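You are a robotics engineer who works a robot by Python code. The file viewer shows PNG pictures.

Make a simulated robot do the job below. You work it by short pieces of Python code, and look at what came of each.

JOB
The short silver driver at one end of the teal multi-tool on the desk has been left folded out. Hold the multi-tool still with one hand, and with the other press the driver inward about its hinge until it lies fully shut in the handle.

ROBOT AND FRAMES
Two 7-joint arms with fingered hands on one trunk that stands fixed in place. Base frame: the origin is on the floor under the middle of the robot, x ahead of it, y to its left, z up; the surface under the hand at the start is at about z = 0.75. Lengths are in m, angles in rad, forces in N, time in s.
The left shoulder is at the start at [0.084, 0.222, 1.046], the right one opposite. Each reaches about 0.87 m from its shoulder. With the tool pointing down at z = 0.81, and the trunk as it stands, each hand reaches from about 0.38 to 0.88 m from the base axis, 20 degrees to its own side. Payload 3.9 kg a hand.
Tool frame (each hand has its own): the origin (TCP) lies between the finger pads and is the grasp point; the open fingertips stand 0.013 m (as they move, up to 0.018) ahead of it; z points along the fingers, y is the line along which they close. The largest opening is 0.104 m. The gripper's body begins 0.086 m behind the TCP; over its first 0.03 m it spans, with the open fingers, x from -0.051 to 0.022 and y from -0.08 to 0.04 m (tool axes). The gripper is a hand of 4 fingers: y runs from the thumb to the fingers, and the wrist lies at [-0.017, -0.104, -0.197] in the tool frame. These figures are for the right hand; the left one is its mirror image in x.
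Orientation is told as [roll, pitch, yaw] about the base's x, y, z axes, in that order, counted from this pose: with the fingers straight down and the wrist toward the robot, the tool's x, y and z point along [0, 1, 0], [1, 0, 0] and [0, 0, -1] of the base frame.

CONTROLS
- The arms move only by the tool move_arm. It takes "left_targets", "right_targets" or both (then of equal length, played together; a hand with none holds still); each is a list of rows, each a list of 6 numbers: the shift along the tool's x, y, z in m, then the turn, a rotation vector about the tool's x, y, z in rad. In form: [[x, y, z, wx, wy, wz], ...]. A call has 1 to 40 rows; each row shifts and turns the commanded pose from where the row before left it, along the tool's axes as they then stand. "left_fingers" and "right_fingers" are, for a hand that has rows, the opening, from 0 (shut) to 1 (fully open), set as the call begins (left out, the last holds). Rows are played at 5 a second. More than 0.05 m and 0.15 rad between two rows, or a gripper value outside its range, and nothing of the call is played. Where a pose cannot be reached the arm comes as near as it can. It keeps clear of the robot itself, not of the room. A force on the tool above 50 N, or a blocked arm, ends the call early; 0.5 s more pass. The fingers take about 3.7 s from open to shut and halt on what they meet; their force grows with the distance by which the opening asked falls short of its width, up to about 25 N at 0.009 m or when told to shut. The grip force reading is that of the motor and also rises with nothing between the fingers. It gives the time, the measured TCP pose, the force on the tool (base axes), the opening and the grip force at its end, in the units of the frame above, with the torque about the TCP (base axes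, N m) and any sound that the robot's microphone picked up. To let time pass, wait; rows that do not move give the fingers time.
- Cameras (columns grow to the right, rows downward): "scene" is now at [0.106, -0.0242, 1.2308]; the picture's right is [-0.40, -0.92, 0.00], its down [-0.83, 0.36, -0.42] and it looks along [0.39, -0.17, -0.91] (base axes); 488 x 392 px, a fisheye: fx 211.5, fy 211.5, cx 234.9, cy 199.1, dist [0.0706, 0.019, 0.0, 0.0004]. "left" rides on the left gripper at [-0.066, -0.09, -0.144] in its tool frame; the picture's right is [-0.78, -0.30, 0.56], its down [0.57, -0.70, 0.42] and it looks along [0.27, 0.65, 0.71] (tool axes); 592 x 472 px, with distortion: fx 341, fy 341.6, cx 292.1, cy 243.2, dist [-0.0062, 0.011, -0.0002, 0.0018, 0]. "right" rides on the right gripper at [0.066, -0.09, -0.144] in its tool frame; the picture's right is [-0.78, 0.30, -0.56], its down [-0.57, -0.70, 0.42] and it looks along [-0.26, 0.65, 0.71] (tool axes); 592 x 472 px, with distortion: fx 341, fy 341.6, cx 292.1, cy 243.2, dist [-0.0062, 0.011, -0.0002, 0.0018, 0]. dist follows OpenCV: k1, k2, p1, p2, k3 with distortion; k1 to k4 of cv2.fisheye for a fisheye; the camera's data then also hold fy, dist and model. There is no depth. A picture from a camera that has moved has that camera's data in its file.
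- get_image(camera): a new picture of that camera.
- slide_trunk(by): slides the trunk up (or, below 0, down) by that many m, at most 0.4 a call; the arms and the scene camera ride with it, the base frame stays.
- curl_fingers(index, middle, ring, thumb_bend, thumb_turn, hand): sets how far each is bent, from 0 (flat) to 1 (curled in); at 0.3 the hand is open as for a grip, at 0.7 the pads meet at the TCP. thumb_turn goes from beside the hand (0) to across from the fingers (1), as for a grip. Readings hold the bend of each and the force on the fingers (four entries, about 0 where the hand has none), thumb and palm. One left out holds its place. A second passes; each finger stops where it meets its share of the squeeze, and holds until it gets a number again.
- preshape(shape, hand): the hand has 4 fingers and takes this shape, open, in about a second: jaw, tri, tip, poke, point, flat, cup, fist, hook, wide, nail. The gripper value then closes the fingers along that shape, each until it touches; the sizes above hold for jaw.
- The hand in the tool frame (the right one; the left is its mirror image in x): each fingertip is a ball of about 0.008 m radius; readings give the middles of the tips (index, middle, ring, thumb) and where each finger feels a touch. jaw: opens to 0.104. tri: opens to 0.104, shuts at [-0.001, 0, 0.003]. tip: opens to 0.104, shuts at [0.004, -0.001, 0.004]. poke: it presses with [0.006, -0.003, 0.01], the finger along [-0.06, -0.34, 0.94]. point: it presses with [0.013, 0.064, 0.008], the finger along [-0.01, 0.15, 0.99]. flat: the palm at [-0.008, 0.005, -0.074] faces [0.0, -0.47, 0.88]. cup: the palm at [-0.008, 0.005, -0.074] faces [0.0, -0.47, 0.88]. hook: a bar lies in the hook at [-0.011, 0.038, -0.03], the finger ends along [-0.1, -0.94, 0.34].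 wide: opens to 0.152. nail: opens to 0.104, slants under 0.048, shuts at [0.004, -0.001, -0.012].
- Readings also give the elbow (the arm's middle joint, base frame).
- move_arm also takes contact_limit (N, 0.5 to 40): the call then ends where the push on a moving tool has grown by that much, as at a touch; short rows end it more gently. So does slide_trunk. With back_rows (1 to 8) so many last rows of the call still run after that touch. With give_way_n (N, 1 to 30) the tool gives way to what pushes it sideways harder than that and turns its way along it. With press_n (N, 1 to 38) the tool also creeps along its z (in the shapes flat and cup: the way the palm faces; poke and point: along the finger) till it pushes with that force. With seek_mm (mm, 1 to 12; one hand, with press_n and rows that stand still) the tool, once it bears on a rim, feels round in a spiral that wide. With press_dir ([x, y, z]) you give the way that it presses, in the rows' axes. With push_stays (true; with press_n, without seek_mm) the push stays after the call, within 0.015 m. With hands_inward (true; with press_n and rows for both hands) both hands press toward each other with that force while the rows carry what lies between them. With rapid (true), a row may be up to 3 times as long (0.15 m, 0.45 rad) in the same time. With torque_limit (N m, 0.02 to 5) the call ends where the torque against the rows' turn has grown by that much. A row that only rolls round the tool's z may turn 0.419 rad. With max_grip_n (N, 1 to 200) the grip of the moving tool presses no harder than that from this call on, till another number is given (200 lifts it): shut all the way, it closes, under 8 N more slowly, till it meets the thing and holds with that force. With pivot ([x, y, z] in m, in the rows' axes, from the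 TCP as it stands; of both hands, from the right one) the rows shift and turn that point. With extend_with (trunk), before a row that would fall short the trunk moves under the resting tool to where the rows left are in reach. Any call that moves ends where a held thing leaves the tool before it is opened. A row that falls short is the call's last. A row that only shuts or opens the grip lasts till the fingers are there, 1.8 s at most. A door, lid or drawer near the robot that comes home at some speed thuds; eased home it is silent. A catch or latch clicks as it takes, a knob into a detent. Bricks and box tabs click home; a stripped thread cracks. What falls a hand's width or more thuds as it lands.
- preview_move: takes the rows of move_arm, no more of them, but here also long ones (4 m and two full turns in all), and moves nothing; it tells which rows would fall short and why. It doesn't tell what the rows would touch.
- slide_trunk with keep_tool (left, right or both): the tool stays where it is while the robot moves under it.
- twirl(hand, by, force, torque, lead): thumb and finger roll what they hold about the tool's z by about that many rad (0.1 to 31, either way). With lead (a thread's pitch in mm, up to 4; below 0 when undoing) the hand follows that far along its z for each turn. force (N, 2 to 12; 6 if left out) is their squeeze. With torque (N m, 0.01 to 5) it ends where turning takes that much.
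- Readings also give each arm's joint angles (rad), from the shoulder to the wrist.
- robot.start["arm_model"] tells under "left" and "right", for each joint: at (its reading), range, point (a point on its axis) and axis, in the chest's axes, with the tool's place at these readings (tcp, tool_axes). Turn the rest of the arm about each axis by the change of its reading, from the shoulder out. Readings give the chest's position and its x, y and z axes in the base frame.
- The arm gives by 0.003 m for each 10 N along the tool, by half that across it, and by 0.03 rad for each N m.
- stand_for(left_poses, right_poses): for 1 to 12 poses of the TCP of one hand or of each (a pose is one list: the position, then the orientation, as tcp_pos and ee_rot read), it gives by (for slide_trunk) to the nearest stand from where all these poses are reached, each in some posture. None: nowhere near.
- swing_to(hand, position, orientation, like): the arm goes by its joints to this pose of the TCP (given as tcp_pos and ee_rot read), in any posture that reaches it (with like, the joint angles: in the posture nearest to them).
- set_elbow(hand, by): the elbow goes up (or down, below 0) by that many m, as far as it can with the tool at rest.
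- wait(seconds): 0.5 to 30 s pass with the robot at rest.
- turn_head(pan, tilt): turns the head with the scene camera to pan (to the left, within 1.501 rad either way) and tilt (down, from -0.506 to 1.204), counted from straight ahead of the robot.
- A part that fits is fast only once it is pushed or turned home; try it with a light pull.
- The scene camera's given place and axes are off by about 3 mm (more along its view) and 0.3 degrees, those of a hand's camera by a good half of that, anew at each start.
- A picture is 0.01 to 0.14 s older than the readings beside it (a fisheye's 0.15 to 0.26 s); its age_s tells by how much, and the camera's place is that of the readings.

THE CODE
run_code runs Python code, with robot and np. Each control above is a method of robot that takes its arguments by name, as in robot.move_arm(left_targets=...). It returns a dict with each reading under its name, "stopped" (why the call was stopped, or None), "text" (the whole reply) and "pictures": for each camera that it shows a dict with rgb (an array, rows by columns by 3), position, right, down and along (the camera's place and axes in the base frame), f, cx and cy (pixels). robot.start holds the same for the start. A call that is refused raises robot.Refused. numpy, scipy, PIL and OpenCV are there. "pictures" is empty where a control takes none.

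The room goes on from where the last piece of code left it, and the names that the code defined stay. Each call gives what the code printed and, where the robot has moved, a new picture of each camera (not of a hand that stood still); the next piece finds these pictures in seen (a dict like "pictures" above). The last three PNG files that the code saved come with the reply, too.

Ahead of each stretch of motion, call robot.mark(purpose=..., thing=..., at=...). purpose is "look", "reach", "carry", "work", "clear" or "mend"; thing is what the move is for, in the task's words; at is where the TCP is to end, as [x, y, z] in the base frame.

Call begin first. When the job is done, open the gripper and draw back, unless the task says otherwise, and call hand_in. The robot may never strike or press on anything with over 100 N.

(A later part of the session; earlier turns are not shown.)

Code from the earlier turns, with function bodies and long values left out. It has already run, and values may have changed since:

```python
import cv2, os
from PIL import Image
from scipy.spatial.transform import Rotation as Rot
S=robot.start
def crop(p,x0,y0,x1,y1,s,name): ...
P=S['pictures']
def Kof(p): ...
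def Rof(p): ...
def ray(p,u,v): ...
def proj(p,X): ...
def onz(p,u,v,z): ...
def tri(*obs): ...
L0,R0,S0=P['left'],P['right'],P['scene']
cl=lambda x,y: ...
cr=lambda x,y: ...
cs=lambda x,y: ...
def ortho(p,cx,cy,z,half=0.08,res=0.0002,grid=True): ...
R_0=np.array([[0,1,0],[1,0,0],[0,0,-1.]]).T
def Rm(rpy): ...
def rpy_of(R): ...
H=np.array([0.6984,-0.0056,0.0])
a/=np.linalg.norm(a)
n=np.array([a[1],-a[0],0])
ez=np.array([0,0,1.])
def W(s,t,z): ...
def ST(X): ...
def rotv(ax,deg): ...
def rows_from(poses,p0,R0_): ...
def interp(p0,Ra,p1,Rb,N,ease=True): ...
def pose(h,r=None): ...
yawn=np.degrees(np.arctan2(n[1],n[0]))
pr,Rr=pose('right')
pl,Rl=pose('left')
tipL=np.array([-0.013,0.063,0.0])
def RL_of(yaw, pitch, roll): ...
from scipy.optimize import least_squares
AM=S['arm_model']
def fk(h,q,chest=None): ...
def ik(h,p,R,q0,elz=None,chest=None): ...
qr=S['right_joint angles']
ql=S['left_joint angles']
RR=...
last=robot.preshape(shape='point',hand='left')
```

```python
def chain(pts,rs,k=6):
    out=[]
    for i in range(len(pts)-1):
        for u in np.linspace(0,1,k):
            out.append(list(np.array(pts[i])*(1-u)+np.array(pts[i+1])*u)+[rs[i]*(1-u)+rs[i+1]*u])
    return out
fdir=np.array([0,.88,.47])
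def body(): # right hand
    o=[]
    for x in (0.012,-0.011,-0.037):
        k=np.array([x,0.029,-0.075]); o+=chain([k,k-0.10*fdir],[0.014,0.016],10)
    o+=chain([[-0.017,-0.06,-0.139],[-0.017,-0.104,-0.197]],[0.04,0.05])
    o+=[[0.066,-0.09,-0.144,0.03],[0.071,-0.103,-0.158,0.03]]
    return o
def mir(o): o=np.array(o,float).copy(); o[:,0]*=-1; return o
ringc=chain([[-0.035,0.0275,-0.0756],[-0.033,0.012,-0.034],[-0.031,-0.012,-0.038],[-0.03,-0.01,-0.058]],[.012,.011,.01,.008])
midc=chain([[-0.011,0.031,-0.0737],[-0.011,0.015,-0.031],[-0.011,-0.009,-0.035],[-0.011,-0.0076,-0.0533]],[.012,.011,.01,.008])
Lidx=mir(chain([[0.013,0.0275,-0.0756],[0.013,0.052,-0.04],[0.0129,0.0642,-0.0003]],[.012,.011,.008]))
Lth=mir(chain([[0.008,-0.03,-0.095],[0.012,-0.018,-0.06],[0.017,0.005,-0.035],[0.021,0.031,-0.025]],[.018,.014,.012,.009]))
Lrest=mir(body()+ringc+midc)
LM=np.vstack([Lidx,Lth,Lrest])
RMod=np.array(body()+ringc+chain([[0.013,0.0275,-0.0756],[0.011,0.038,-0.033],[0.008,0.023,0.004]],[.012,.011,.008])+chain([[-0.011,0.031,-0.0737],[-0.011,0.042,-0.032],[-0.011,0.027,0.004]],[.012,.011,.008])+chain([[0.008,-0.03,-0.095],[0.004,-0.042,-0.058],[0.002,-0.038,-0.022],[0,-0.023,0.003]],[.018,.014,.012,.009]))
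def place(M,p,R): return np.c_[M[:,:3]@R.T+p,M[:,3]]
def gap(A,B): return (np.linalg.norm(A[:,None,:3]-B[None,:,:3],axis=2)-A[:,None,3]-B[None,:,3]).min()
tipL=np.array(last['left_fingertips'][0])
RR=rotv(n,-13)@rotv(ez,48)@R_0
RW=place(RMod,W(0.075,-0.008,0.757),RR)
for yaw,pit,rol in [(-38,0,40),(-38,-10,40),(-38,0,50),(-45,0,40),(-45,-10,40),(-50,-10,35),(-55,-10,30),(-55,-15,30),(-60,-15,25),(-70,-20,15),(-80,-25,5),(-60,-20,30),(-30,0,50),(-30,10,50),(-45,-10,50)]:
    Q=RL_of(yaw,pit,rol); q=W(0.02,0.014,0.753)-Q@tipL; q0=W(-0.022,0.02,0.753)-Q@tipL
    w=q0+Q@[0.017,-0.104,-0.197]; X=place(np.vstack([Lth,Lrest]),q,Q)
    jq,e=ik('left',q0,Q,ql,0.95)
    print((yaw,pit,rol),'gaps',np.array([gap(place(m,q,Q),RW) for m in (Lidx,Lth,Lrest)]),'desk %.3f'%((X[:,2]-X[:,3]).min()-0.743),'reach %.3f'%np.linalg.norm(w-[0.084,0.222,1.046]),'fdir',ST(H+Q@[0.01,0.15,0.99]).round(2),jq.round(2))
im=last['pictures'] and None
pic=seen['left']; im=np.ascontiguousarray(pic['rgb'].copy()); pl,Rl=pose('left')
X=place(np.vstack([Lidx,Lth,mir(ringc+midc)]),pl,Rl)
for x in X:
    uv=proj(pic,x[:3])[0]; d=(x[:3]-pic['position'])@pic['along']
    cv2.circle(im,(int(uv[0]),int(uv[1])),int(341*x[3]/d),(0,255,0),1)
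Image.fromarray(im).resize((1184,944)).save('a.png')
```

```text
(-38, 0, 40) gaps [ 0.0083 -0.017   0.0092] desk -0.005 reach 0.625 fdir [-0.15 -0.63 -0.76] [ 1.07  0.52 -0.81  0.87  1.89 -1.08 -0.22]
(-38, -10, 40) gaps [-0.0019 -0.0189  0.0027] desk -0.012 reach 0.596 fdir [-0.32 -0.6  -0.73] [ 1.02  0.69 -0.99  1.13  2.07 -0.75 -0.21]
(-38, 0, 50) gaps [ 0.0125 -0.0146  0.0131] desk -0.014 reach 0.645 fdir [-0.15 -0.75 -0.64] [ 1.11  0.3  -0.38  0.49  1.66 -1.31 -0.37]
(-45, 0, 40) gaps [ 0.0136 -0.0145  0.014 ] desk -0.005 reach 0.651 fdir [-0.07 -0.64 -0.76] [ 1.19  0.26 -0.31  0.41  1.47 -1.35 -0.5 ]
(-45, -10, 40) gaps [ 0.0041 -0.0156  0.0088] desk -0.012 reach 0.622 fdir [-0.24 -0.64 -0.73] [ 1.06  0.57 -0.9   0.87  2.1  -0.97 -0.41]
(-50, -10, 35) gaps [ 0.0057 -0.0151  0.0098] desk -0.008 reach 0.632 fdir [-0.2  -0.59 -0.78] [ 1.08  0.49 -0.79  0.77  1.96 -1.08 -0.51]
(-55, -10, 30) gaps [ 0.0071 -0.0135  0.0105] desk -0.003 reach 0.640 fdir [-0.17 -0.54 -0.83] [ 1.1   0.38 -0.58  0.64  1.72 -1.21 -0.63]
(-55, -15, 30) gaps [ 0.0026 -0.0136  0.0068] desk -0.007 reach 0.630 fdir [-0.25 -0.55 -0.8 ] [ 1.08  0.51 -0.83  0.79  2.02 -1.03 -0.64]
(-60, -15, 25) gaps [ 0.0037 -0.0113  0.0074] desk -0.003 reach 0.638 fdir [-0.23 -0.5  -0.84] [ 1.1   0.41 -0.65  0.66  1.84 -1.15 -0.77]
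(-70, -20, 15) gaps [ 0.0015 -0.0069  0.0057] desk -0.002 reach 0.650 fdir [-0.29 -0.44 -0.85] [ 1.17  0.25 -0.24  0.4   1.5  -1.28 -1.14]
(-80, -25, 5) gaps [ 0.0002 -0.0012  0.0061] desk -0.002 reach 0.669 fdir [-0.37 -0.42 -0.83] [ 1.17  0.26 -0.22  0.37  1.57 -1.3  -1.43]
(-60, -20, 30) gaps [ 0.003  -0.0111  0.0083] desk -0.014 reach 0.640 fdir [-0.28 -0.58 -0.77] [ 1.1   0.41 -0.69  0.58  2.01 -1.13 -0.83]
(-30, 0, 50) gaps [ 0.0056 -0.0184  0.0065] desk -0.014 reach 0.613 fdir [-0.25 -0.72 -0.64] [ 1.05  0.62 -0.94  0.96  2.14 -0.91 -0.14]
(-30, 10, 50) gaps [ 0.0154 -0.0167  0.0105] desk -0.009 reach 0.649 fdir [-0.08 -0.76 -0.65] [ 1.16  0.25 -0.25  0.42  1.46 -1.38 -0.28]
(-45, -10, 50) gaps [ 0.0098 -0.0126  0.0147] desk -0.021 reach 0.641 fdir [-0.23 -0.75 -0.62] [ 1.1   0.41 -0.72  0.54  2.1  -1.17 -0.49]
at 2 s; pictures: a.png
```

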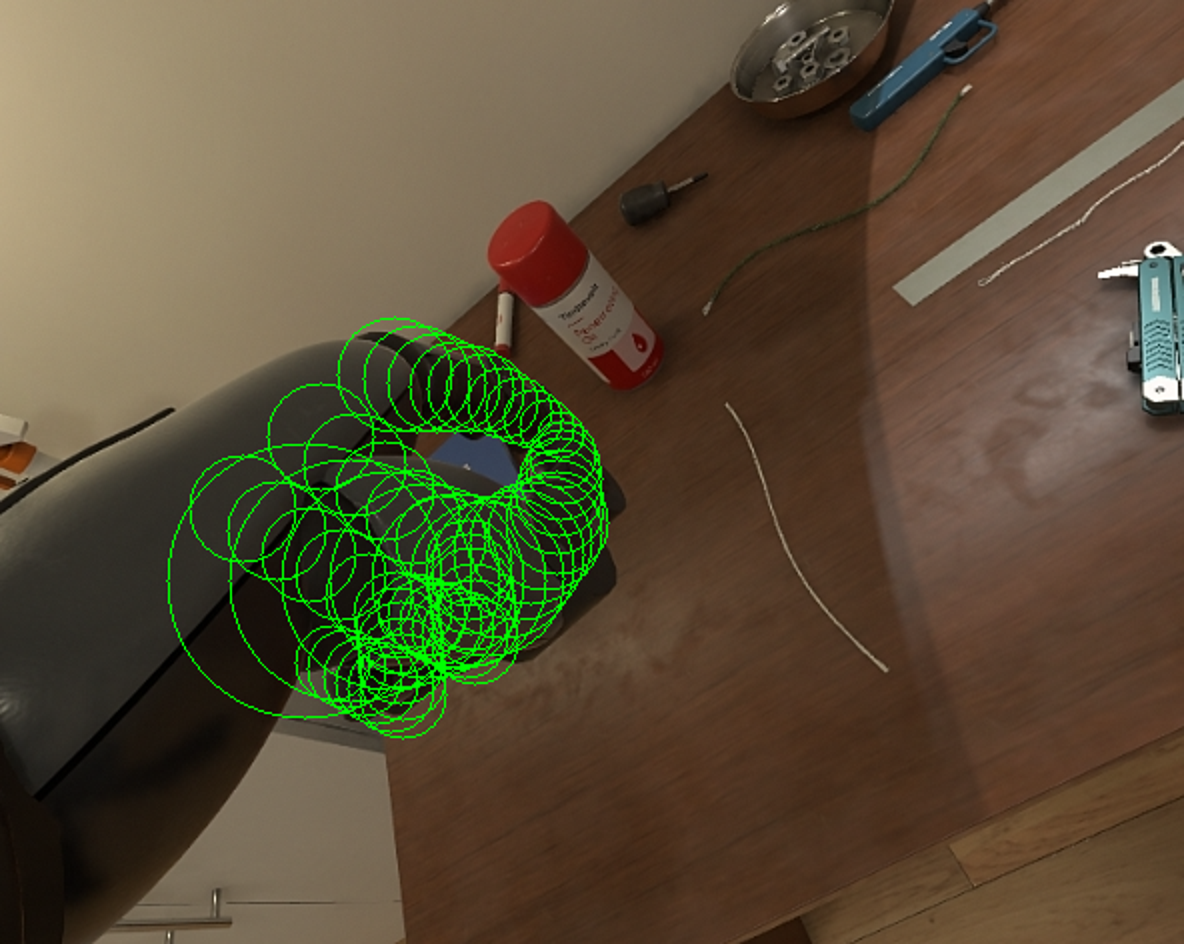

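```python
idxc=chain([[0.013,0.0275,-0.0756],[0.011,0.012,-0.034],[0.008,-0.012,-0.038],[0.008,-0.01,-0.058]],[.012,.011,.01,.008])
cands={
 'poke':(np.array([-0.006,0.0,0.003]),mir(chain([[0.013,0.0275,-0.0756],[0.009,0.02,-0.033],[0.006,0.0,0.003]],[.012,.011,.008])),np.vstack([Lrest,mir(chain([[0.008,-0.03,-0.095],[0.006,-0.042,-0.06],[0.006,-0.035,-0.03],[0.008,-0.012,-0.02]],[.018,.016,.014,.009]))])),
 'thumb':(np.array([0,-0.06,0.001]),mir(chain([[0.008,-0.03,-0.095],[0.004,-0.05,-0.058],[0.002,-0.058,-0.027],[0,-0.06,0.001]],[.018,.016,.013,.008])),np.vstack([Lrest,mir(idxc)])),
 'point':(tipL,Lidx,np.vstack([Lrest,Lth]))}
sh=np.array([0.084,0.222,1.046])
for k,(tp,Fm,Om) in cands.items():
    res=[]
    for yaw in range(-130,-20,10):
        for pit in range(-40,30,5):
            for rol in range(-30,50,5):
                Q=RL_of(yaw,pit,rol); q=W(0.02,0.014,0.753)-Q@tp
                rch=np.linalg.norm(q+Q@[0.017,-0.104,-0.197]-sh)
                if rch>0.625: continue
                X=place(Om,q,Q); dk=(X[:,2]-X[:,3]).min()-0.743
                if dk<0.004: continue
                g1=gap(place(Fm,q,Q),RW); g2=gap(X,RW)
                res.append((min(g1,g2,dk*1.5),yaw,pit,rol,g1,g2,dk,rch))
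    res.sort(reverse=True); print(k); print(np.array(res[:10]))
```

```text
poke
[[ -0.0039 -70.     -30.      15.       0.0071  -0.0039   0.0067   0.6199]
 [ -0.0052 -70.     -30.      10.       0.001   -0.0052   0.0069   0.6098]
 [ -0.0055 -70.     -25.      15.       0.0111  -0.0055   0.0106   0.6231]
 [ -0.0065 -50.       5.      15.       0.0258  -0.0065   0.0235   0.6243]
 [ -0.0076 -30.      10.      25.       0.0258  -0.0076   0.0137   0.6184]
 [ -0.0077 -60.     -25.      30.       0.0257  -0.0077   0.0091   0.6228]
 [ -0.0078 -70.     -25.      10.       0.0057  -0.0078   0.0109   0.6119]
 [ -0.0081 -60.     -30.      30.       0.0225  -0.0081   0.0056   0.6151]
 [ -0.0083 -30.      10.      20.       0.0258  -0.0083   0.0179   0.6107]
 [ -0.0087 -60.       0.      10.       0.0258  -0.0087   0.024    0.619 ]]
thumb
[[  0.017  -30.     -10.      35.       0.017    0.0224   0.0185   0.6218]
 [  0.015  -40.     -15.      30.       0.015    0.0185   0.0279   0.6233]
 [  0.0149 -30.     -10.      30.       0.0149   0.0167   0.0232   0.6144]
 [  0.0146 -30.     -15.      45.       0.0146   0.0251   0.0127   0.6227]
 [  0.0144 -40.     -20.      35.       0.0144   0.0189   0.0257   0.6193]
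 [  0.0142 -30.     -15.      35.       0.0142   0.0179   0.023    0.6074]
 [  0.0142 -30.     -15.      40.       0.0142   0.0219   0.018    0.615 ]
 [  0.0135 -50.     -25.      30.       0.0135   0.0161   0.0327   0.6241]
 [  0.0132 -30.      -5.      25.       0.0153   0.0132   0.0223   0.6221]
 [  0.0124 -40.     -20.      30.       0.0124   0.0138   0.0305   0.6104]]
point
[[  -0.0006  -90.      -10.      -10.       -0.0006   -0.0005    0.0179    0.621 ]
 [  -0.0022  -90.       -5.      -10.        0.0007   -0.0022    0.021     0.6152]
 [  -0.0031  -80.      -20.        0.       -0.0016   -0.0031    0.0076    0.6205]
 [  -0.0039  -80.      -15.        0.        0.0003   -0.0039    0.0146    0.6173]
 [  -0.005   -80.      -10.        0.        0.0028   -0.005     0.0196    0.6155]
 [  -0.005   -80.      -15.       -5.       -0.0038   -0.005     0.0155    0.6045]
 [  -0.0052  -80.       25.       -5.        0.0033   -0.0052    0.0366    0.6193]
 [  -0.0053 -100.        0.      -15.       -0.0028   -0.0053    0.0228    0.623 ]
 [  -0.0054  -80.      -20.       -5.       -0.0054   -0.0037    0.0096    0.6092]
 [  -0.0055 -100.       -5.      -20.       -0.0047   -0.0055    0.0186    0.6164]]
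at 2 s; pictures: none, as the robot has not moved
```

```python
def camtool(h):
    p,R=pose(h,S); c=P[h]; return R.T@(c['position']-p),R.T@Rof(c)
CT={h:camtool(h) for h in ('left','right')}
def vcam(h,p,R):
    c=dict(P[h]); o,Q=CT[h]; Q=R@Q; c.update(position=p+R@o,right=Q[:,0],down=Q[:,1],along=Q[:,2]); return c
cT=vcam('left',np.zeros(3),np.eye(3))
for nm,(u,v),x in [('tip',(345,445),0),('ip disc',(332,405),-0.009),('mcp disc',(286,362),-0.013)]:
    o,d=ray(cT,u,v); print(nm,o+d*(x-o[0])/d[0])
print('thumb tip px',proj(cT,[0,-0.0602,0.0005]))
crop(P['left'],200,300,400,472,5,'a.png'); crop(P['right'],190,300,390,472,5,'b.png')
thL=np.array([0,-0.0602,0.0005])
keys=np.array([W(0,0,.7586),W(-0.005,0.026,.7517),W(0.026,0.007,.7517),W(0.087,0,.7586),W(0.087,-0.02,.7586)])
for yaw,pit,rol in [(-35,-18,30),(-30,-15,30),(-40,-20,30),(-35,-20,25)]:
    Q=RL_of(yaw,pit,rol)
    for s,t,z in [(-0.022,0.022,0.81),(-0.022,0.02,0.753),(0.02,0.014,0.753)]:
        q=W(s,t,z)-Q@thL
        print((yaw,pit,rol),'reach %.3f'%np.linalg.norm(q+Q@[0.017,-0.104,-0.197]-sh),proj(vcam('left',q,Q),keys).round().tolist(),'cam',ST(vcam('left',q,Q)['position']),ik('left',q,Q,ql,0.97)[0].round(2))
    qs=[W(s,t,z)-Q@thL for s,t,z in [(-0.022,0.022,0.81),(-0.022,0.02,0.753),(0.02,0.014,0.753)]]
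    print(robot.preview_move(left_targets=rows_from(interp(pl,Rl,qs[0],Q,10)+[(qs[1],Q),(qs[2],Q)],pl,Rl))['text'].split('\n')[0])
for dz in (0.1,0.06,0.03,0):
    print(dz,proj(vcam('right',W(0.075,-0.008,0.757+dz),RR),keys).round().tolist())
```

```text
tip [ 0.     -0.0634  0.0019]
ip disc [-0.009  -0.053  -0.0163]
mcp disc [-0.013  -0.0434 -0.0477]
thumb tip px [[340.2734 436.3859]]
(-35, -18, 30) reach 0.632 [[409.0, 543.0], [348.0, 541.0], [415.0, 643.0], [639.0, 1338.0], [782.0, 1366.0]] cam [0.0505 0.0246 0.954 ] [ 1.19  0.37 -0.74  0.81  1.56 -0.74 -0.05]
(-35, -18, 30) reach 0.642 [[409.0, 485.0], [333.0, 487.0], [416.0, 604.0], [981.0, 2219.0], [1403.0, 2413.0]] cam [0.0505 0.0226 0.897 ] [ 1.22  0.3  -0.85  0.61  1.79 -0.66 -0.27]
(-35, -18, 30) reach 0.604 [[362.0, 380.0], [306.0, 388.0], [361.0, 451.0], [456.0, 724.0], [548.0, 718.0]] cam [0.0925 0.0166 0.897 ] [ 1.15  0.6  -1.11  1.09  1.82 -0.48  0.01]
every row is in reach
(-30, -15, 30) reach 0.629 [[404.0, 541.0], [344.0, 534.0], [405.0, 638.0], [574.0, 1266.0], [712.0, 1319.0]] cam [0.044  0.021  0.9571] [ 1.19  0.38 -0.79  0.85  1.48 -0.72  0.1 ]
(-30, -15, 30) reach 0.639 [[406.0, 492.0], [330.0, 487.0], [406.0, 610.0], [849.0, 2154.0], [1285.0, 2477.0]] cam [0.044  0.019  0.9001] [ 1.22  0.34 -0.95  0.69  1.73 -0.61 -0.08]
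(-30, -15, 30) reach 0.600 [[366.0, 381.0], [309.0, 384.0], [360.0, 453.0], [438.0, 734.0], [533.0, 740.0]] cam [0.086  0.013  0.9001] [ 1.15  0.61 -1.14  1.13  1.65 -0.47  0.22]
every row is in reach
(-40, -20, 30) reach 0.638 [[412.0, 542.0], [351.0, 546.0], [425.0, 644.0], [699.0, 1358.0], [831.0, 1344.0]] cam [0.0545 0.0298 0.9517] [ 1.2   0.29 -0.58  0.71  1.55 -0.83 -0.24]
(-40, -20, 30) reach 0.648 [[411.0, 479.0], [336.0, 488.0], [426.0, 596.0], [1084.0, 2143.0], [1426.0, 2160.0]] cam [0.0545 0.0278 0.8947] [ 1.24  0.15 -0.37  0.4   1.5  -0.83 -0.51]
(-40, -20, 30) reach 0.611 [[359.0, 379.0], [303.0, 391.0], [362.0, 450.0], [474.0, 710.0], [561.0, 693.0]] cam [0.0965 0.0218 0.8947] [ 1.15  0.57 -1.07  1.02  1.97 -0.55 -0.21]
left hand would fall short: row 11 (row 11: the arm is stretched; short by 0.007 m and 0.0 rad; another posture of the arm reaches the last pose; with extend_with the robot looks for a place from which the rows are in reach)
(-35, -20, 25) reach 0.619 [[420.0, 545.0], [359.0, 544.0], [429.0, 648.0], [691.0, 1437.0], [871.0, 1508.0]] cam [0.0543 0.0107 0.9516] [ 1.18  0.45 -0.87  0.96  1.5  -0.63  0.07]
(-35, -20, 25) reach 0.629 [[406.0, 483.0], [332.0, 487.0], [414.0, 603.0], [1012.0, 2403.0], [1578.0, 2799.0]] cam [0.0543 0.0087 0.8946] [ 1.21  0.41 -1.05  0.84  1.75 -0.51 -0.1 ]
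(-35, -20, 25) reach 0.591 [[362.0, 379.0], [307.0, 389.0], [361.0, 451.0], [449.0, 724.0], [545.0, 720.0]] cam [0.0963 0.0027 0.8946] [ 1.14  0.64 -1.17  1.21  1.59 -0.4   0.2 ]
every row is in reach
0.1 [[264.0, 369.0], [271.0, 343.0], [239.0, 347.0], [179.0, 315.0], [165.0, 342.0]]
0.06 [[300.0, 366.0], [305.0, 338.0], [272.0, 342.0], [211.0, 305.0], [198.0, 334.0]]
0.03 [[332.0, 362.0], [334.0, 333.0], [303.0, 337.0], [241.0, 295.0], [229.0, 327.0]]
0 [[369.0, 359.0], [368.0, 328.0], [338.0, 331.0], [278.0, 284.0], [267.0, 318.0]]
at 2 s; pictures: scene, a.png, b.png
```

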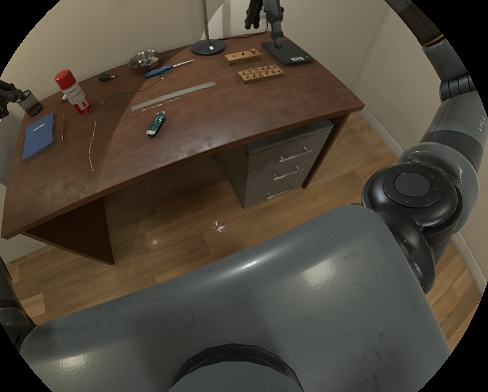

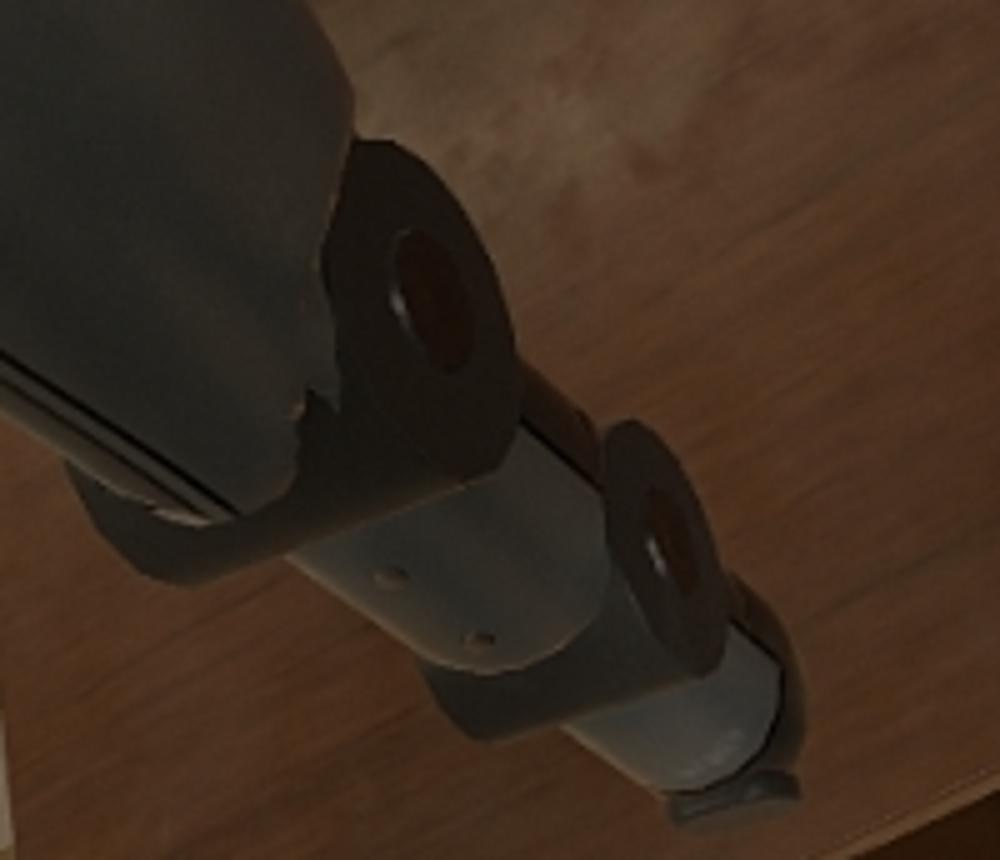

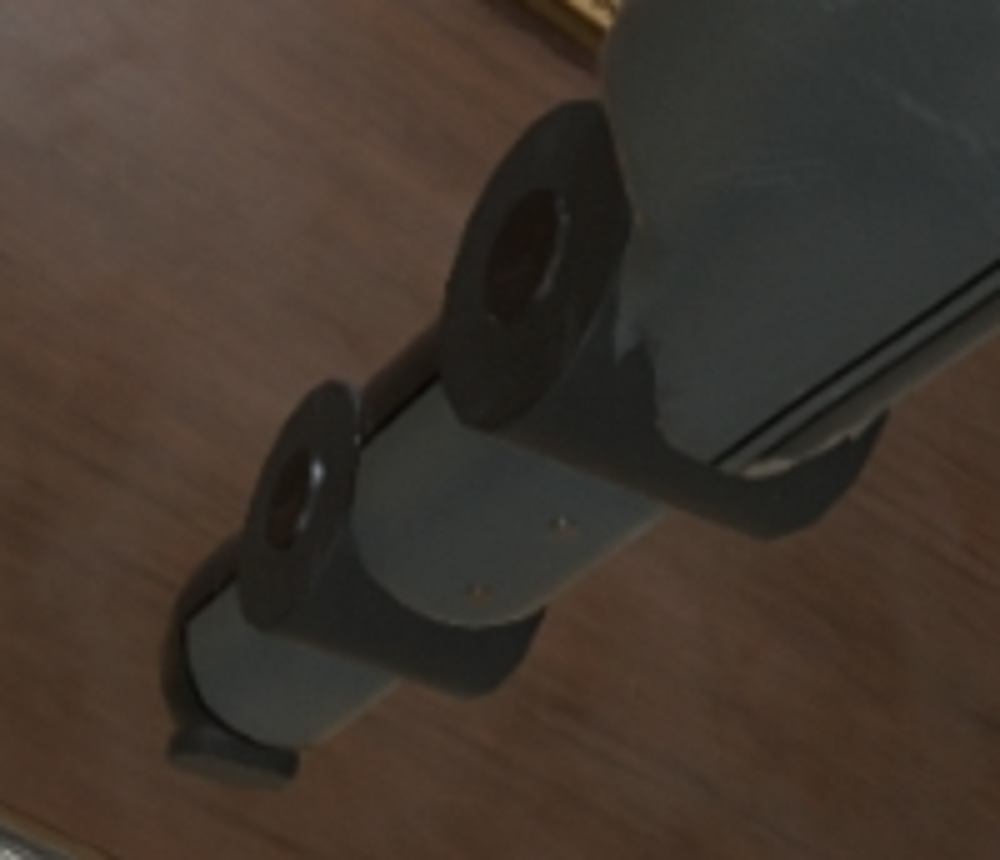

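```python
for (yaw,pit,rol),(s,t,z) in [((-35,-15,20),(0.07,0.13,0.81)),((-35,-10,20),(0.08,0.13,0.80)),((-35,-10,25),(0.08,0.12,0.80)),((-30,-10,15),(0.08,0.12,0.80))]:
    Q=RL_of(yaw,pit,rol); q=W(s,t,z)-Q@thL; c=vcam('left',q,Q); X=place(LM,q,Q)
    print(q,'reach %.3f'%np.linalg.norm(q+Q@[0.017,-0.104,-0.197]-sh),proj(c,keys).round().tolist(),ST(c['position']),'low',(X[:,2]-X[:,3]).min())
g=W(0.075,-0.008,0.757)
for off in [(0,0,0.12),(-0.02,-0.02,0.08),(-0.02,-0.03,0.07),(-0.03,-0.03,0.06)]:
    q=W(0.075+off[0],-0.008+off[1],0.757+off[2]); c=vcam('right',q,RR)
    print(off,q,proj(c,keys).round().tolist(),np.linalg.norm(c['position']-keys[0]))
```

```text
[0.7735 0.1112 0.8251] reach 0.612 [[538.0, 303.0], [490.0, 316.0], [555.0, 347.0], [690.0, 460.0], [749.0, 451.0]] [0.1346 0.1091 0.9562] low 0.8360655390635752
[0.7656 0.1153 0.8103] reach 0.619 [[518.0, 268.0], [473.0, 282.0], [534.0, 310.0], [652.0, 406.0], [703.0, 394.0]] [0.133  0.1115 0.9511] low 0.8174514764607368
[0.7599 0.1081 0.8099] reach 0.622 [[495.0, 285.0], [451.0, 296.0], [507.0, 327.0], [611.0, 424.0], [656.0, 414.0]] [0.1336 0.1147 0.952 ] low 0.8172089324541002
[0.7615 0.1111 0.8106] reach 0.594 [[532.0, 268.0], [482.0, 282.0], [546.0, 314.0], [667.0, 428.0], [733.0, 419.0]] [0.1294 0.0839 0.9492] low 0.816965535357241
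(0, 0, 0.12) [0.6343 0.0341 0.877 ] [[248.0, 370.0], [256.0, 346.0], [224.0, 350.0], [165.0, 320.0], [151.0, 345.0]] 0.3139751013329499
(-0.02, -0.02, 0.08) [0.6378 0.006  0.837 ] [[271.0, 332.0], [278.0, 308.0], [245.0, 309.0], [183.0, 270.0], [170.0, 294.0]] 0.2797738287353044
(-0.02, -0.03, 0.07) [ 0.6317 -0.0019  0.827 ] [[283.0, 319.0], [289.0, 296.0], [257.0, 296.0], [198.0, 254.0], [185.0, 278.0]] 0.27694368754946536
(-0.03, -0.03, 0.06) [ 0.6396 -0.008   0.817 ] [[283.0, 310.0], [289.0, 288.0], [256.0, 286.0], [194.0, 241.0], [180.0, 265.0]] 0.26442373331321645
at 2 s; pictures: none, as the robot has not moved
```

```python
def show(r,keys_=('tcp_pos','ee_rot','wrist_force','torque','width','grip_force','bend','finger forces','fingertips','joint angles','elbow')):
    print(r['text'])
pr,Rr=pose('right'); pl,Rl=pose('left')
qR=W(0.065,-0.028,0.837)
QL=RL_of(-35,-10,25); qL=W(0.08,0.12,0.80)-QL@thL
rr=rows_from(interp(pr,Rr,qR,RR,14),pr,Rr); rl=rows_from(interp(pl,Rl,qL,QL,14),pl,Rl)
pv=robot.preview_move(left_targets=rl,right_targets=rr)['text']; print(pv)
if pv.startswith('every row'):
    robot.mark(purpose='reach',thing='teal multi-tool',at=[float(x) for x in qR])
    last=robot.move_arm(left_targets=rl,right_targets=rr); show(last); print(qR,rpy_of(RR),qL,rpy_of(QL))
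```

```text
every row is in reach
left fingertips at the last pose, as now bent (base frame): [[0.809, 0.066, 0.826], [0.765, 0.143, 0.851], [0.774, 0.161, 0.848], [0.78, 0.088, 0.845]]
right fingertips at the last pose, as now bent (base frame): [[0.661, 0.063, 0.832], [0.679, 0.049, 0.837], [0.637, -0.005, 0.896], [0.59, -0.033, 0.835]]
t: 5.8
left_tcp_pos: [0.7609, 0.1087, 0.8099]
left_ee_rot: [-0.443, -0.157, -0.536]
left_wrist_force: [-0.3, 0.3, -0.9]
left_torque: [-0.03, 0.01, 0.0]
left_width: 0.0
left_grip_force: 0.0
left_shape: point
left_bend: [0.3, 1.0, 1.0, 1.0, 0.87]
left_finger forces: [0.0, 0.1, 0.0, 0.0, 0.2, 0.1]
left_fingertips: [[-0.0122, 0.0617, 0.0001], [0.011, -0.007, -0.0562], [0.031, -0.0101, -0.0615], [-0.0182, 0.0301, -0.0268]]
left_joint angles: [1.035, 0.433, -0.351, 0.885, 1.302, -1.117, -0.229]
left_elbow: [0.3496, 0.2819, 0.9427]
right_tcp_pos: [0.6288, 0.0118, 0.8369]
right_ee_rot: [-0.229, -0.01, 0.837]
right_wrist_force: [-0.1, 0.1, -0.6]
right_torque: [0.01, -0.02, 0.01]
right_width: 0.1039
right_grip_force: 0.0
right_shape: tri
right_bend: [0.3, 0.3, 0.95, 0.3, 0.98]
right_finger forces: [0.0, 0.1, 0.0, 0.0, 0.1, 0.1]
right_fingertips: [[0.0125, 0.0588, 0.0036], [-0.0116, 0.0605, 0.0041], [-0.0296, -0.0075, -0.0547], [0.0, -0.0599, 0.0015]]
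right_joint angles: [1.475, 0.817, -1.354, 1.449, -1.805, 0.857, -3.005]
right_elbow: [0.356, -0.3386, 1.0773]
left joints allow a turn about the tool's z of: [0.175, -1.571]
right joints allow a turn about the tool's z of: [2.618, 0.0]
trunk travel left (down, up): [-0.493, 0.447]
chest position: [0.0006, -0.0002, 1.0428]
chest axes: [[1.0, 0.0001, 0.0001], [-0.0001, 1.0, -0.0001], [-0.0001, 0.0001, 1.0]]
head pan, tilt: [-0.408, 1.133]
[0.6299 0.0121 0.837 ] [-0.2263 -0.0164  0.8396] [0.7599 0.1081 0.8099] [-0.4422 -0.158  -0.5365]
at 6 s; pictures: scene, right, left
```

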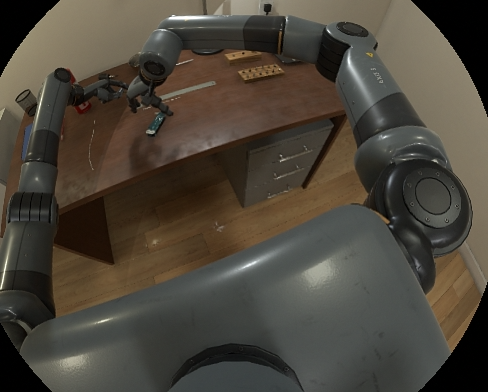

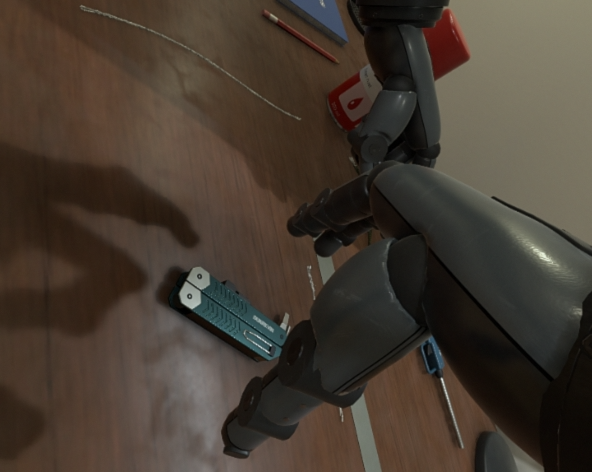

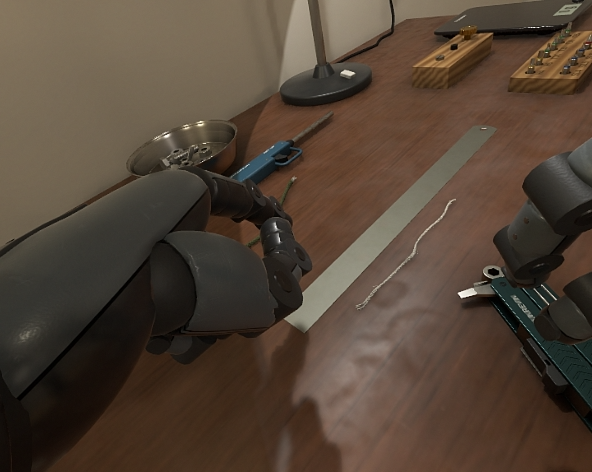

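```python
def avg(cam,k=6):
    ps=[robot.get_image(camera=cam)['pictures'][cam] for _ in range(k)]
    p=dict(ps[-1]); p['rgb']=np.mean([x['rgb'].astype(np.float32) for x in ps],0); return p
def gam(p,g=0.6):
    q=dict(p); q['rgb']=(255*(np.asarray(p['rgb'],np.float32)/255)**g).astype(np.uint8); return q
L1=gam(avg('left')); R1=gam(avg('right'))
crop(L1,447,255,527,335,12,'a.png')
crop(L1,442,250,592,440,6,'b.png')
crop(R1,160,255,305,370,8,'c.png')
```

```text
at 6 s; pictures: a.png, b.png, c.png
```

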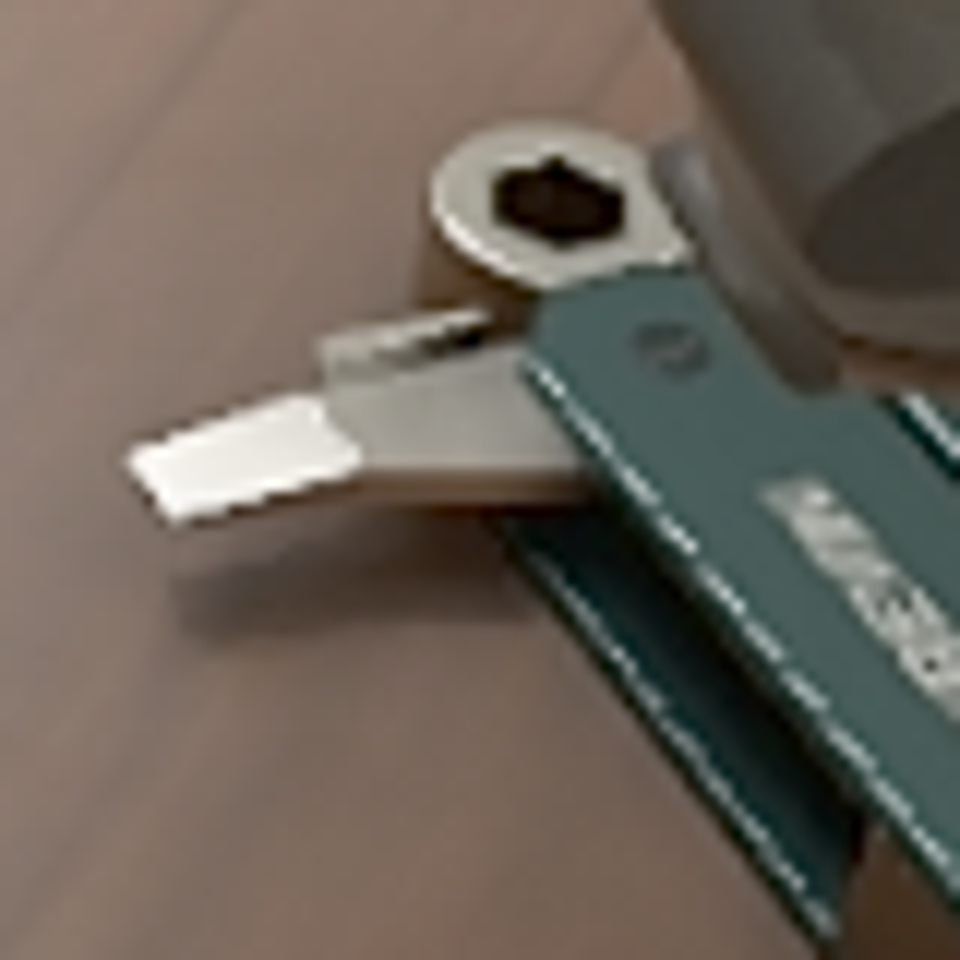

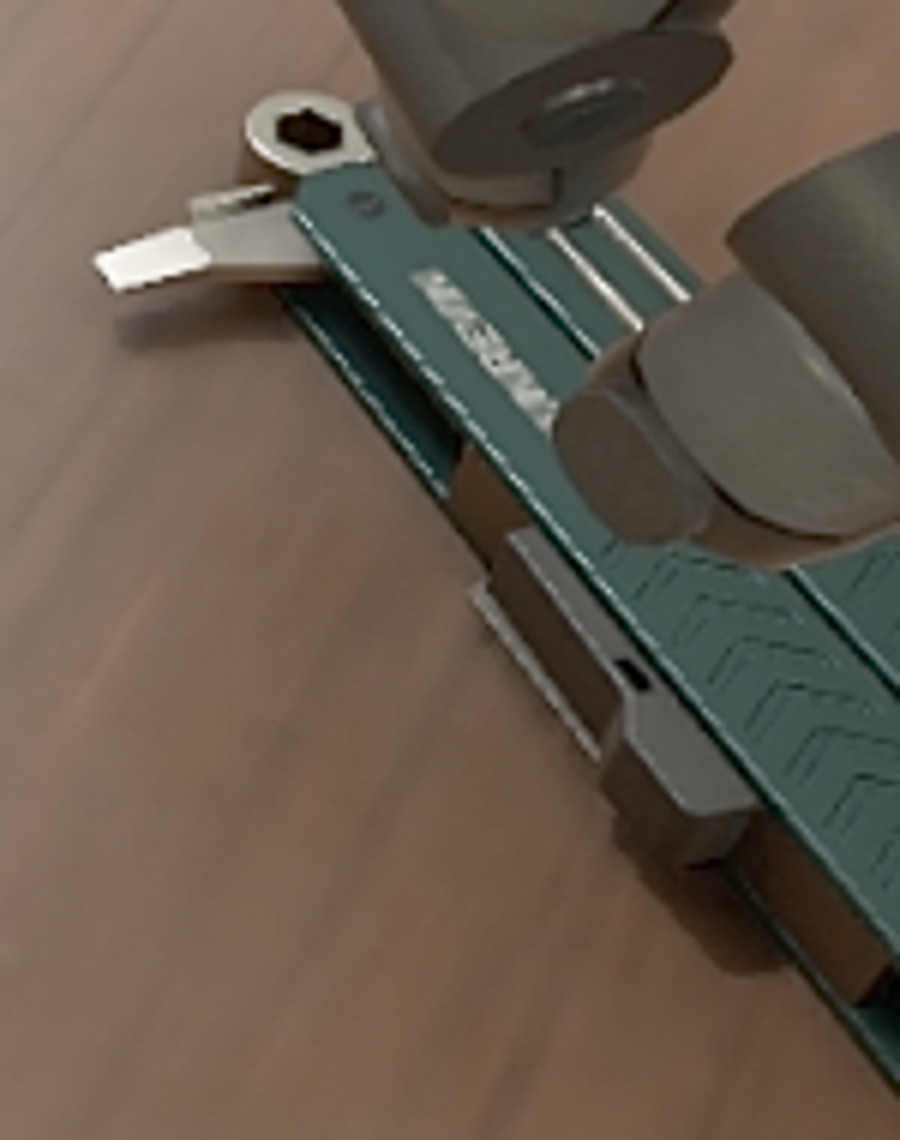

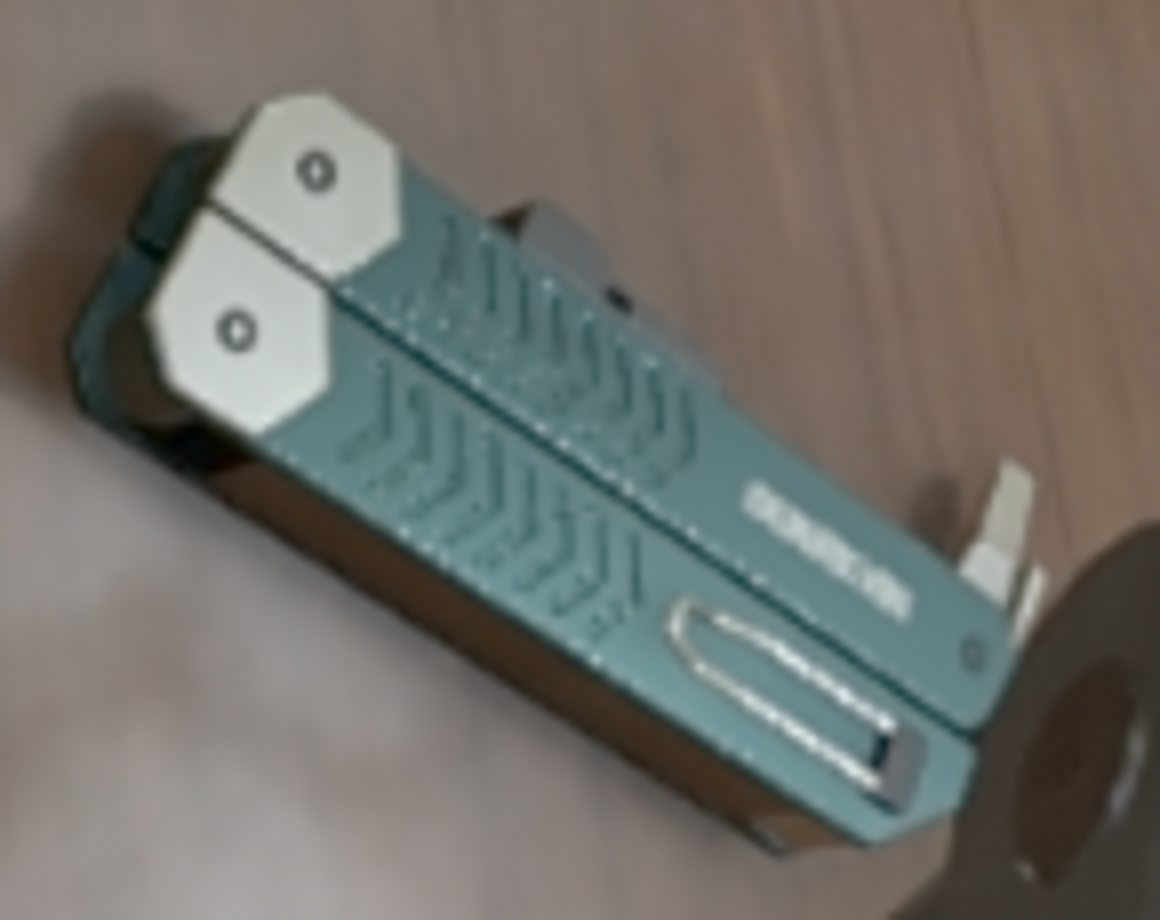

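```python
A=lambda x,y:(L1,447+(x+.5)/12-.5,255+(y+.5)/12-.5)
B=lambda x,y:(L1,442+(x+.5)/6-.5,250+(y+.5)/6-.5)
C=lambda x,y:(R1,160+(x+.5)/8-.5,255+(y+.5)/8-.5)
def T(nm,*o):
    X,e=tri(*o); print(nm,X,'st',ST(X),[x.tolist() for x in e]); return X
hg=T('hinge',A(670,350),C(972,652)); T('hinge4',A(670,350),C(972,652),cl(493,247),cr(259,354))
T('hole',A(558,201),cl(514,177),cr(425,391))
T('tip back',A(125,460),C(1033,477)); T('tip front',A(173,523),C(1004,458))
T('tab out top',A(318,346),C(1040,567)); T('tab out top3',A(318,346),C(1040,567),cl(352,240),cr(330,260))
T('shoulder front',A(365,465),C(975,545))
T('black notch',B(632,673),C(618,298)); T('black corner',B(690,815),C(538,199))
pv1=T('pivot L',C(316,171),cl(523,810))
def Z(nm,o,z): X=onz(*o,z); print(nm,X,'st',ST(X)); return X
zt=hg[2]
for nm,o in [('pivL',C(316,171)),('pivR',C(237,331)),('c1',C(325,93)),('c2',C(275,97)),('c3',C(146,318)),('c4',C(165,372)),('c5',C(255,437)),('c6',C(875,843)),('c7',C(402,153)),('c8',C(1005,610)),('e1',A(525,365)),('e2',A(950,870)),('e3',B(890,950))]: Z(nm,o,zt)
for z in (0.742,0.743,0.744,0.745):
    Z('low edge L %.3f'%z,A(825,925),z); Z('low edge R',C(778,853),z); Z('low R2',C(88,418),z)
Image.fromarray(ortho(R1,0.665,0.015,zt,0.065,0.00015)).save('a.png')
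Image.fromarray(ortho(L1,0.665,0.015,zt,0.065,0.00015)).save('b.png')
```

```text
hinge [ 0.696  -0.0049  0.7617] st [ 0.0023 -0.0009  0.7617] [[0.01, 0.12], [0.06, 0.03]]
hinge4 [ 0.6971 -0.0055  0.7603] st [ 0.001  -0.0007  0.7603] [[-1.91, 0.19], [-0.07, 0.82], [0.61, -0.62], [-1.28, -0.1]]
hole [ 0.7059 -0.0158  0.7574] st [-0.0122 -0.0034  0.7574] [[-1.35, 0.25], [0.74, -0.63], [-0.71, 0.15]]
tip back [0.717  0.0109 0.7549] st [-0.0045  0.0245  0.7549] [[-0.06, -0.18], [-0.16, -0.07]]
tip front [0.7132 0.0135 0.7548] st [0.0001 0.0242 0.7548] [[-0.08, -0.24], [-0.2, -0.09]]
tab out top [0.711  0.0016 0.759 ] st [-0.0056  0.0134  0.759 ] [[-0.02, 0.01], [-0.03, -0.01]]
tab out top3 [0.7126 0.0005 0.7569] st [-0.0075  0.0135  0.7569] [[-2.08, 0.11], [-0.38, 1.36], [0.4, -0.84], [-1.68, -0.23]]
shoulder front [0.7065 0.0051 0.755 ] st [0.0001 0.0134 0.755 ] [[0.08, 0.36], [0.23, 0.1]]
black notch [0.6602 0.0345 0.7606] st [0.0547 0.0082 0.7606] [[-0.01, 0.08], [0.01, 0.01]]
black corner [0.6532 0.0445 0.7601] st [0.0664 0.0119 0.7601] [[-0.12, -0.19], [-0.14, -0.08]]
pivot L [0.6293 0.0483 0.7609] st [0.0876 0.0002 0.7609] [[-0.5, -0.07], [-0.13, -0.27]]
pivL [0.6291 0.048  0.7617] st [ 0.0876 -0.0001  0.7617]
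pivR [0.6193 0.0351 0.7617] st [ 0.0874 -0.0163  0.7617]
c1 [0.6312 0.0548 0.7617] st [0.0901 0.0065 0.7617]
c2 [0.6262 0.0547 0.7617] st [0.094  0.0033 0.7617]
c3 [0.6114 0.037  0.7617] st [ 0.0948 -0.0197  0.7617]
c4 [0.6124 0.0325 0.7617] st [ 0.0913 -0.0226  0.7617]
c5 [0.6196 0.0264 0.7617] st [ 0.0819 -0.0231  0.7617]
c6 [ 0.6783 -0.0194  0.7617] st [ 0.0074 -0.0232  0.7617]
c7 [0.6381 0.0492 0.7617] st [0.0812 0.0063 0.7617]
c8 [ 0.7018 -0.0017  0.7617] st [-0.0003  0.0052  0.7617]
e1 [ 0.7014 -0.0002  0.7617] st [0.0009 0.0061 0.7617]
e2 [0.6749 0.0198 0.7617] st [0.0341 0.0056 0.7617]
e3 [0.6397 0.0485 0.7617] st [0.0795 0.0068 0.7617]
low edge L 0.742 [0.6796 0.011  0.742 ] st [0.0251 0.0016 0.742 ]
low edge R [ 0.6833 -0.0201  0.742 ] st [ 0.0031 -0.0207  0.742 ]
low R2 [0.6162 0.0318 0.742 ] st [ 0.0878 -0.0209  0.742 ]
low edge L 0.743 [0.6795 0.0118 0.743 ] st [0.0256 0.0021 0.743 ]
low edge R [ 0.6824 -0.0199  0.743 ] st [ 0.0038 -0.0211  0.743 ]
low R2 [0.6157 0.0316 0.743 ] st [ 0.0882 -0.0213  0.743 ]
low edge L 0.744 [0.6794 0.0125 0.744 ] st [0.0261 0.0027 0.744 ]
low edge R [ 0.6816 -0.0198  0.744 ] st [ 0.0046 -0.0215  0.744 ]
low R2 [0.6151 0.0315 0.744 ] st [ 0.0886 -0.0217  0.744 ]
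low edge L 0.745 [0.6793 0.0133 0.745 ] st [0.0266 0.0032 0.745 ]
low edge R [ 0.6807 -0.0197  0.745 ] st [ 0.0053 -0.022   0.745 ]
low R2 [0.6146 0.0314 0.745 ] st [ 0.0889 -0.0222  0.745 ]
at 6 s; pictures: a.png, b.png
```

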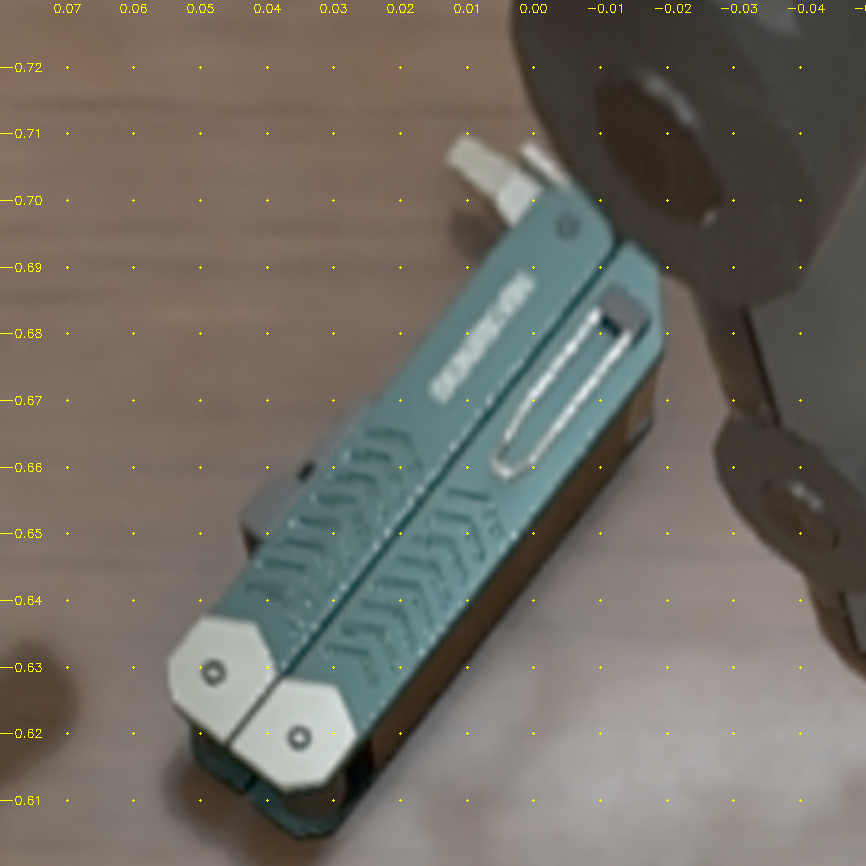

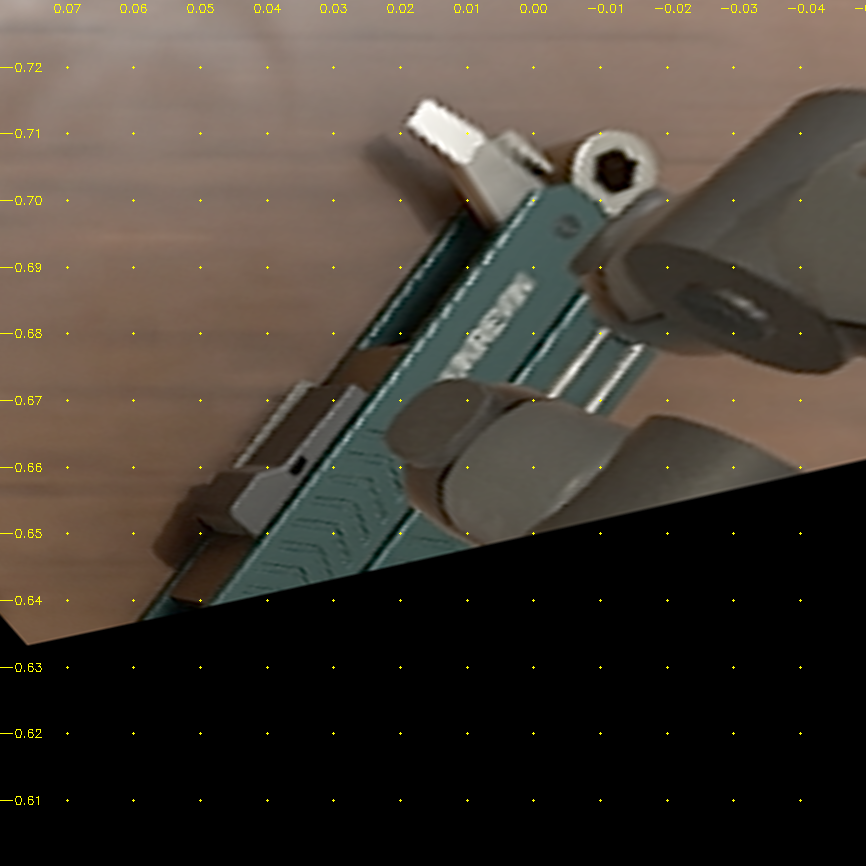

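```python
Z('tab a',A(318,346),0.759); Z('tab b',A(487,308),0.759); Z('back shoulder',A(305,392),0.7553); Z('front base',A(590,468),0.7553)
print('string end',tri((L1,358,308),(R1,309,266)))
pr,Rr=pose('right')
RR=rotv(n,-10)@rotv(ez,47)@R_0
q1=W(0.075,-0.006,0.782)
ps=[]
for i,(p_,R_) in enumerate(interp(pr,Rr,q1,RR,9)):
    u=min(1,(i+1)/7); p2=p_.copy(); p2[:2]=pr[:2]+(q1-pr)[:2]*(0.5-0.5*np.cos(np.pi*u)); ps.append((p2,R_))
rr=rows_from(ps,pr,Rr)
pv=robot.preview_move(right_targets=rows_from(ps+[(q1-[0,0,0.02],RR)],pr,Rr))['text']; print(pv)
if pv.startswith('every row'):
    robot.mark(purpose='reach',thing='teal multi-tool',at=[float(x) for x in W(0.075,-0.006,0.765)])
    last=robot.move_arm(right_targets=rr,right_fingers=0.53); show(last); print(q1,rpy_of(RR))
def tips(h,r=None):
    r=r or last; p,R=pose(h,r); return np.array([ST(p+R@np.array(x)) for x in r[h+'_fingertips']])
print(tips('right'))
```

```text
tab a [0.711  0.0016 0.759 ] st [-0.0056  0.0134  0.759 ]
tab b [ 0.705  -0.0055  0.759 ] st [-0.0052  0.0041  0.759 ]
back shoulder [0.7111 0.0019 0.7553] st [-0.0055  0.0137  0.7553]
front base [ 0.6974 -0.0007  0.7553] st [0.0038 0.0033 0.7553]
string end (array([0.7672, 0.0541, 0.7489]), [array([-0.1 , -0.55]), array([-0.38, -0.16])])
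every row is in reach
right fingertips at the last pose, as now bent (base frame): [[0.668, 0.087, 0.759], [0.686, 0.072, 0.762], [0.646, 0.016, 0.821], [0.596, -0.008, 0.76]]
t: 8.0
left_tcp_pos: [0.7606, 0.1092, 0.8097]
left_ee_rot: [-0.443, -0.155, -0.534]
left_wrist_force: [0.0, -0.3, -0.8]
left_torque: [-0.01, -0.03, 0.04]
left_width: 0.0
left_grip_force: 0.0
left_shape: point
left_bend: [0.3, 1.0, 1.0, 1.0, 0.87]
left_finger forces: [0.0, 0.1, 0.0, 0.0, 0.0, 0.0]
left_fingertips: [[-0.0122, 0.0617, 0.0001], [0.011, -0.007, -0.0562], [0.031, -0.0101, -0.0615], [-0.0182, 0.0301, -0.0268]]
left_joint angles: [1.031, 0.436, -0.351, 0.894, 1.299, -1.119, -0.222]
left_elbow: [0.3465, 0.2847, 0.9427]
right_tcp_pos: [0.638, 0.0361, 0.7827]
right_ee_rot: [-0.172, -0.016, 0.823]
right_wrist_force: [-0.1, -1.6, -0.4]
right_torque: [0.0, 0.02, 0.0]
right_width: 0.0547
right_grip_force: 0.1
right_shape: tri
right_bend: [0.49, 0.49, 0.95, 0.5, 1.0]
right_finger forces: [0.0, 0.0, 0.0, 0.0, 0.1, 0.0]
right_fingertips: [[0.01, 0.0354, 0.0039], [-0.011, 0.0367, 0.0042], [-0.0296, -0.0075, -0.0547], [0.0001, -0.0355, 0.0041]]
right_joint angles: [1.405, 0.696, -1.377, 1.321, -1.827, 0.777, -2.997]
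right_elbow: [0.3648, -0.3117, 1.0435]
right joints allow a turn about the tool's z of: [2.269, 0.0]
trunk travel left (down, up): [-0.493, 0.447]
chest position: [0.0011, -0.0002, 1.0426]
chest axes: [[1.0, 0.0, -0.0004], [0.0, 1.0, -0.0001], [0.0004, 0.0001, 1.0]]
head pan, tilt: [-0.408, 1.133]
[0.6355 0.0357 0.782 ] [-0.1738 -0.0157  0.8217]
[[ 0.0793  0.0321  0.7777]
 [ 0.0586  0.0315  0.781 ]
 [ 0.0543 -0.0142  0.8415]
 [ 0.0758 -0.0394  0.7781]]
at 8 s; pictures: scene, right
```

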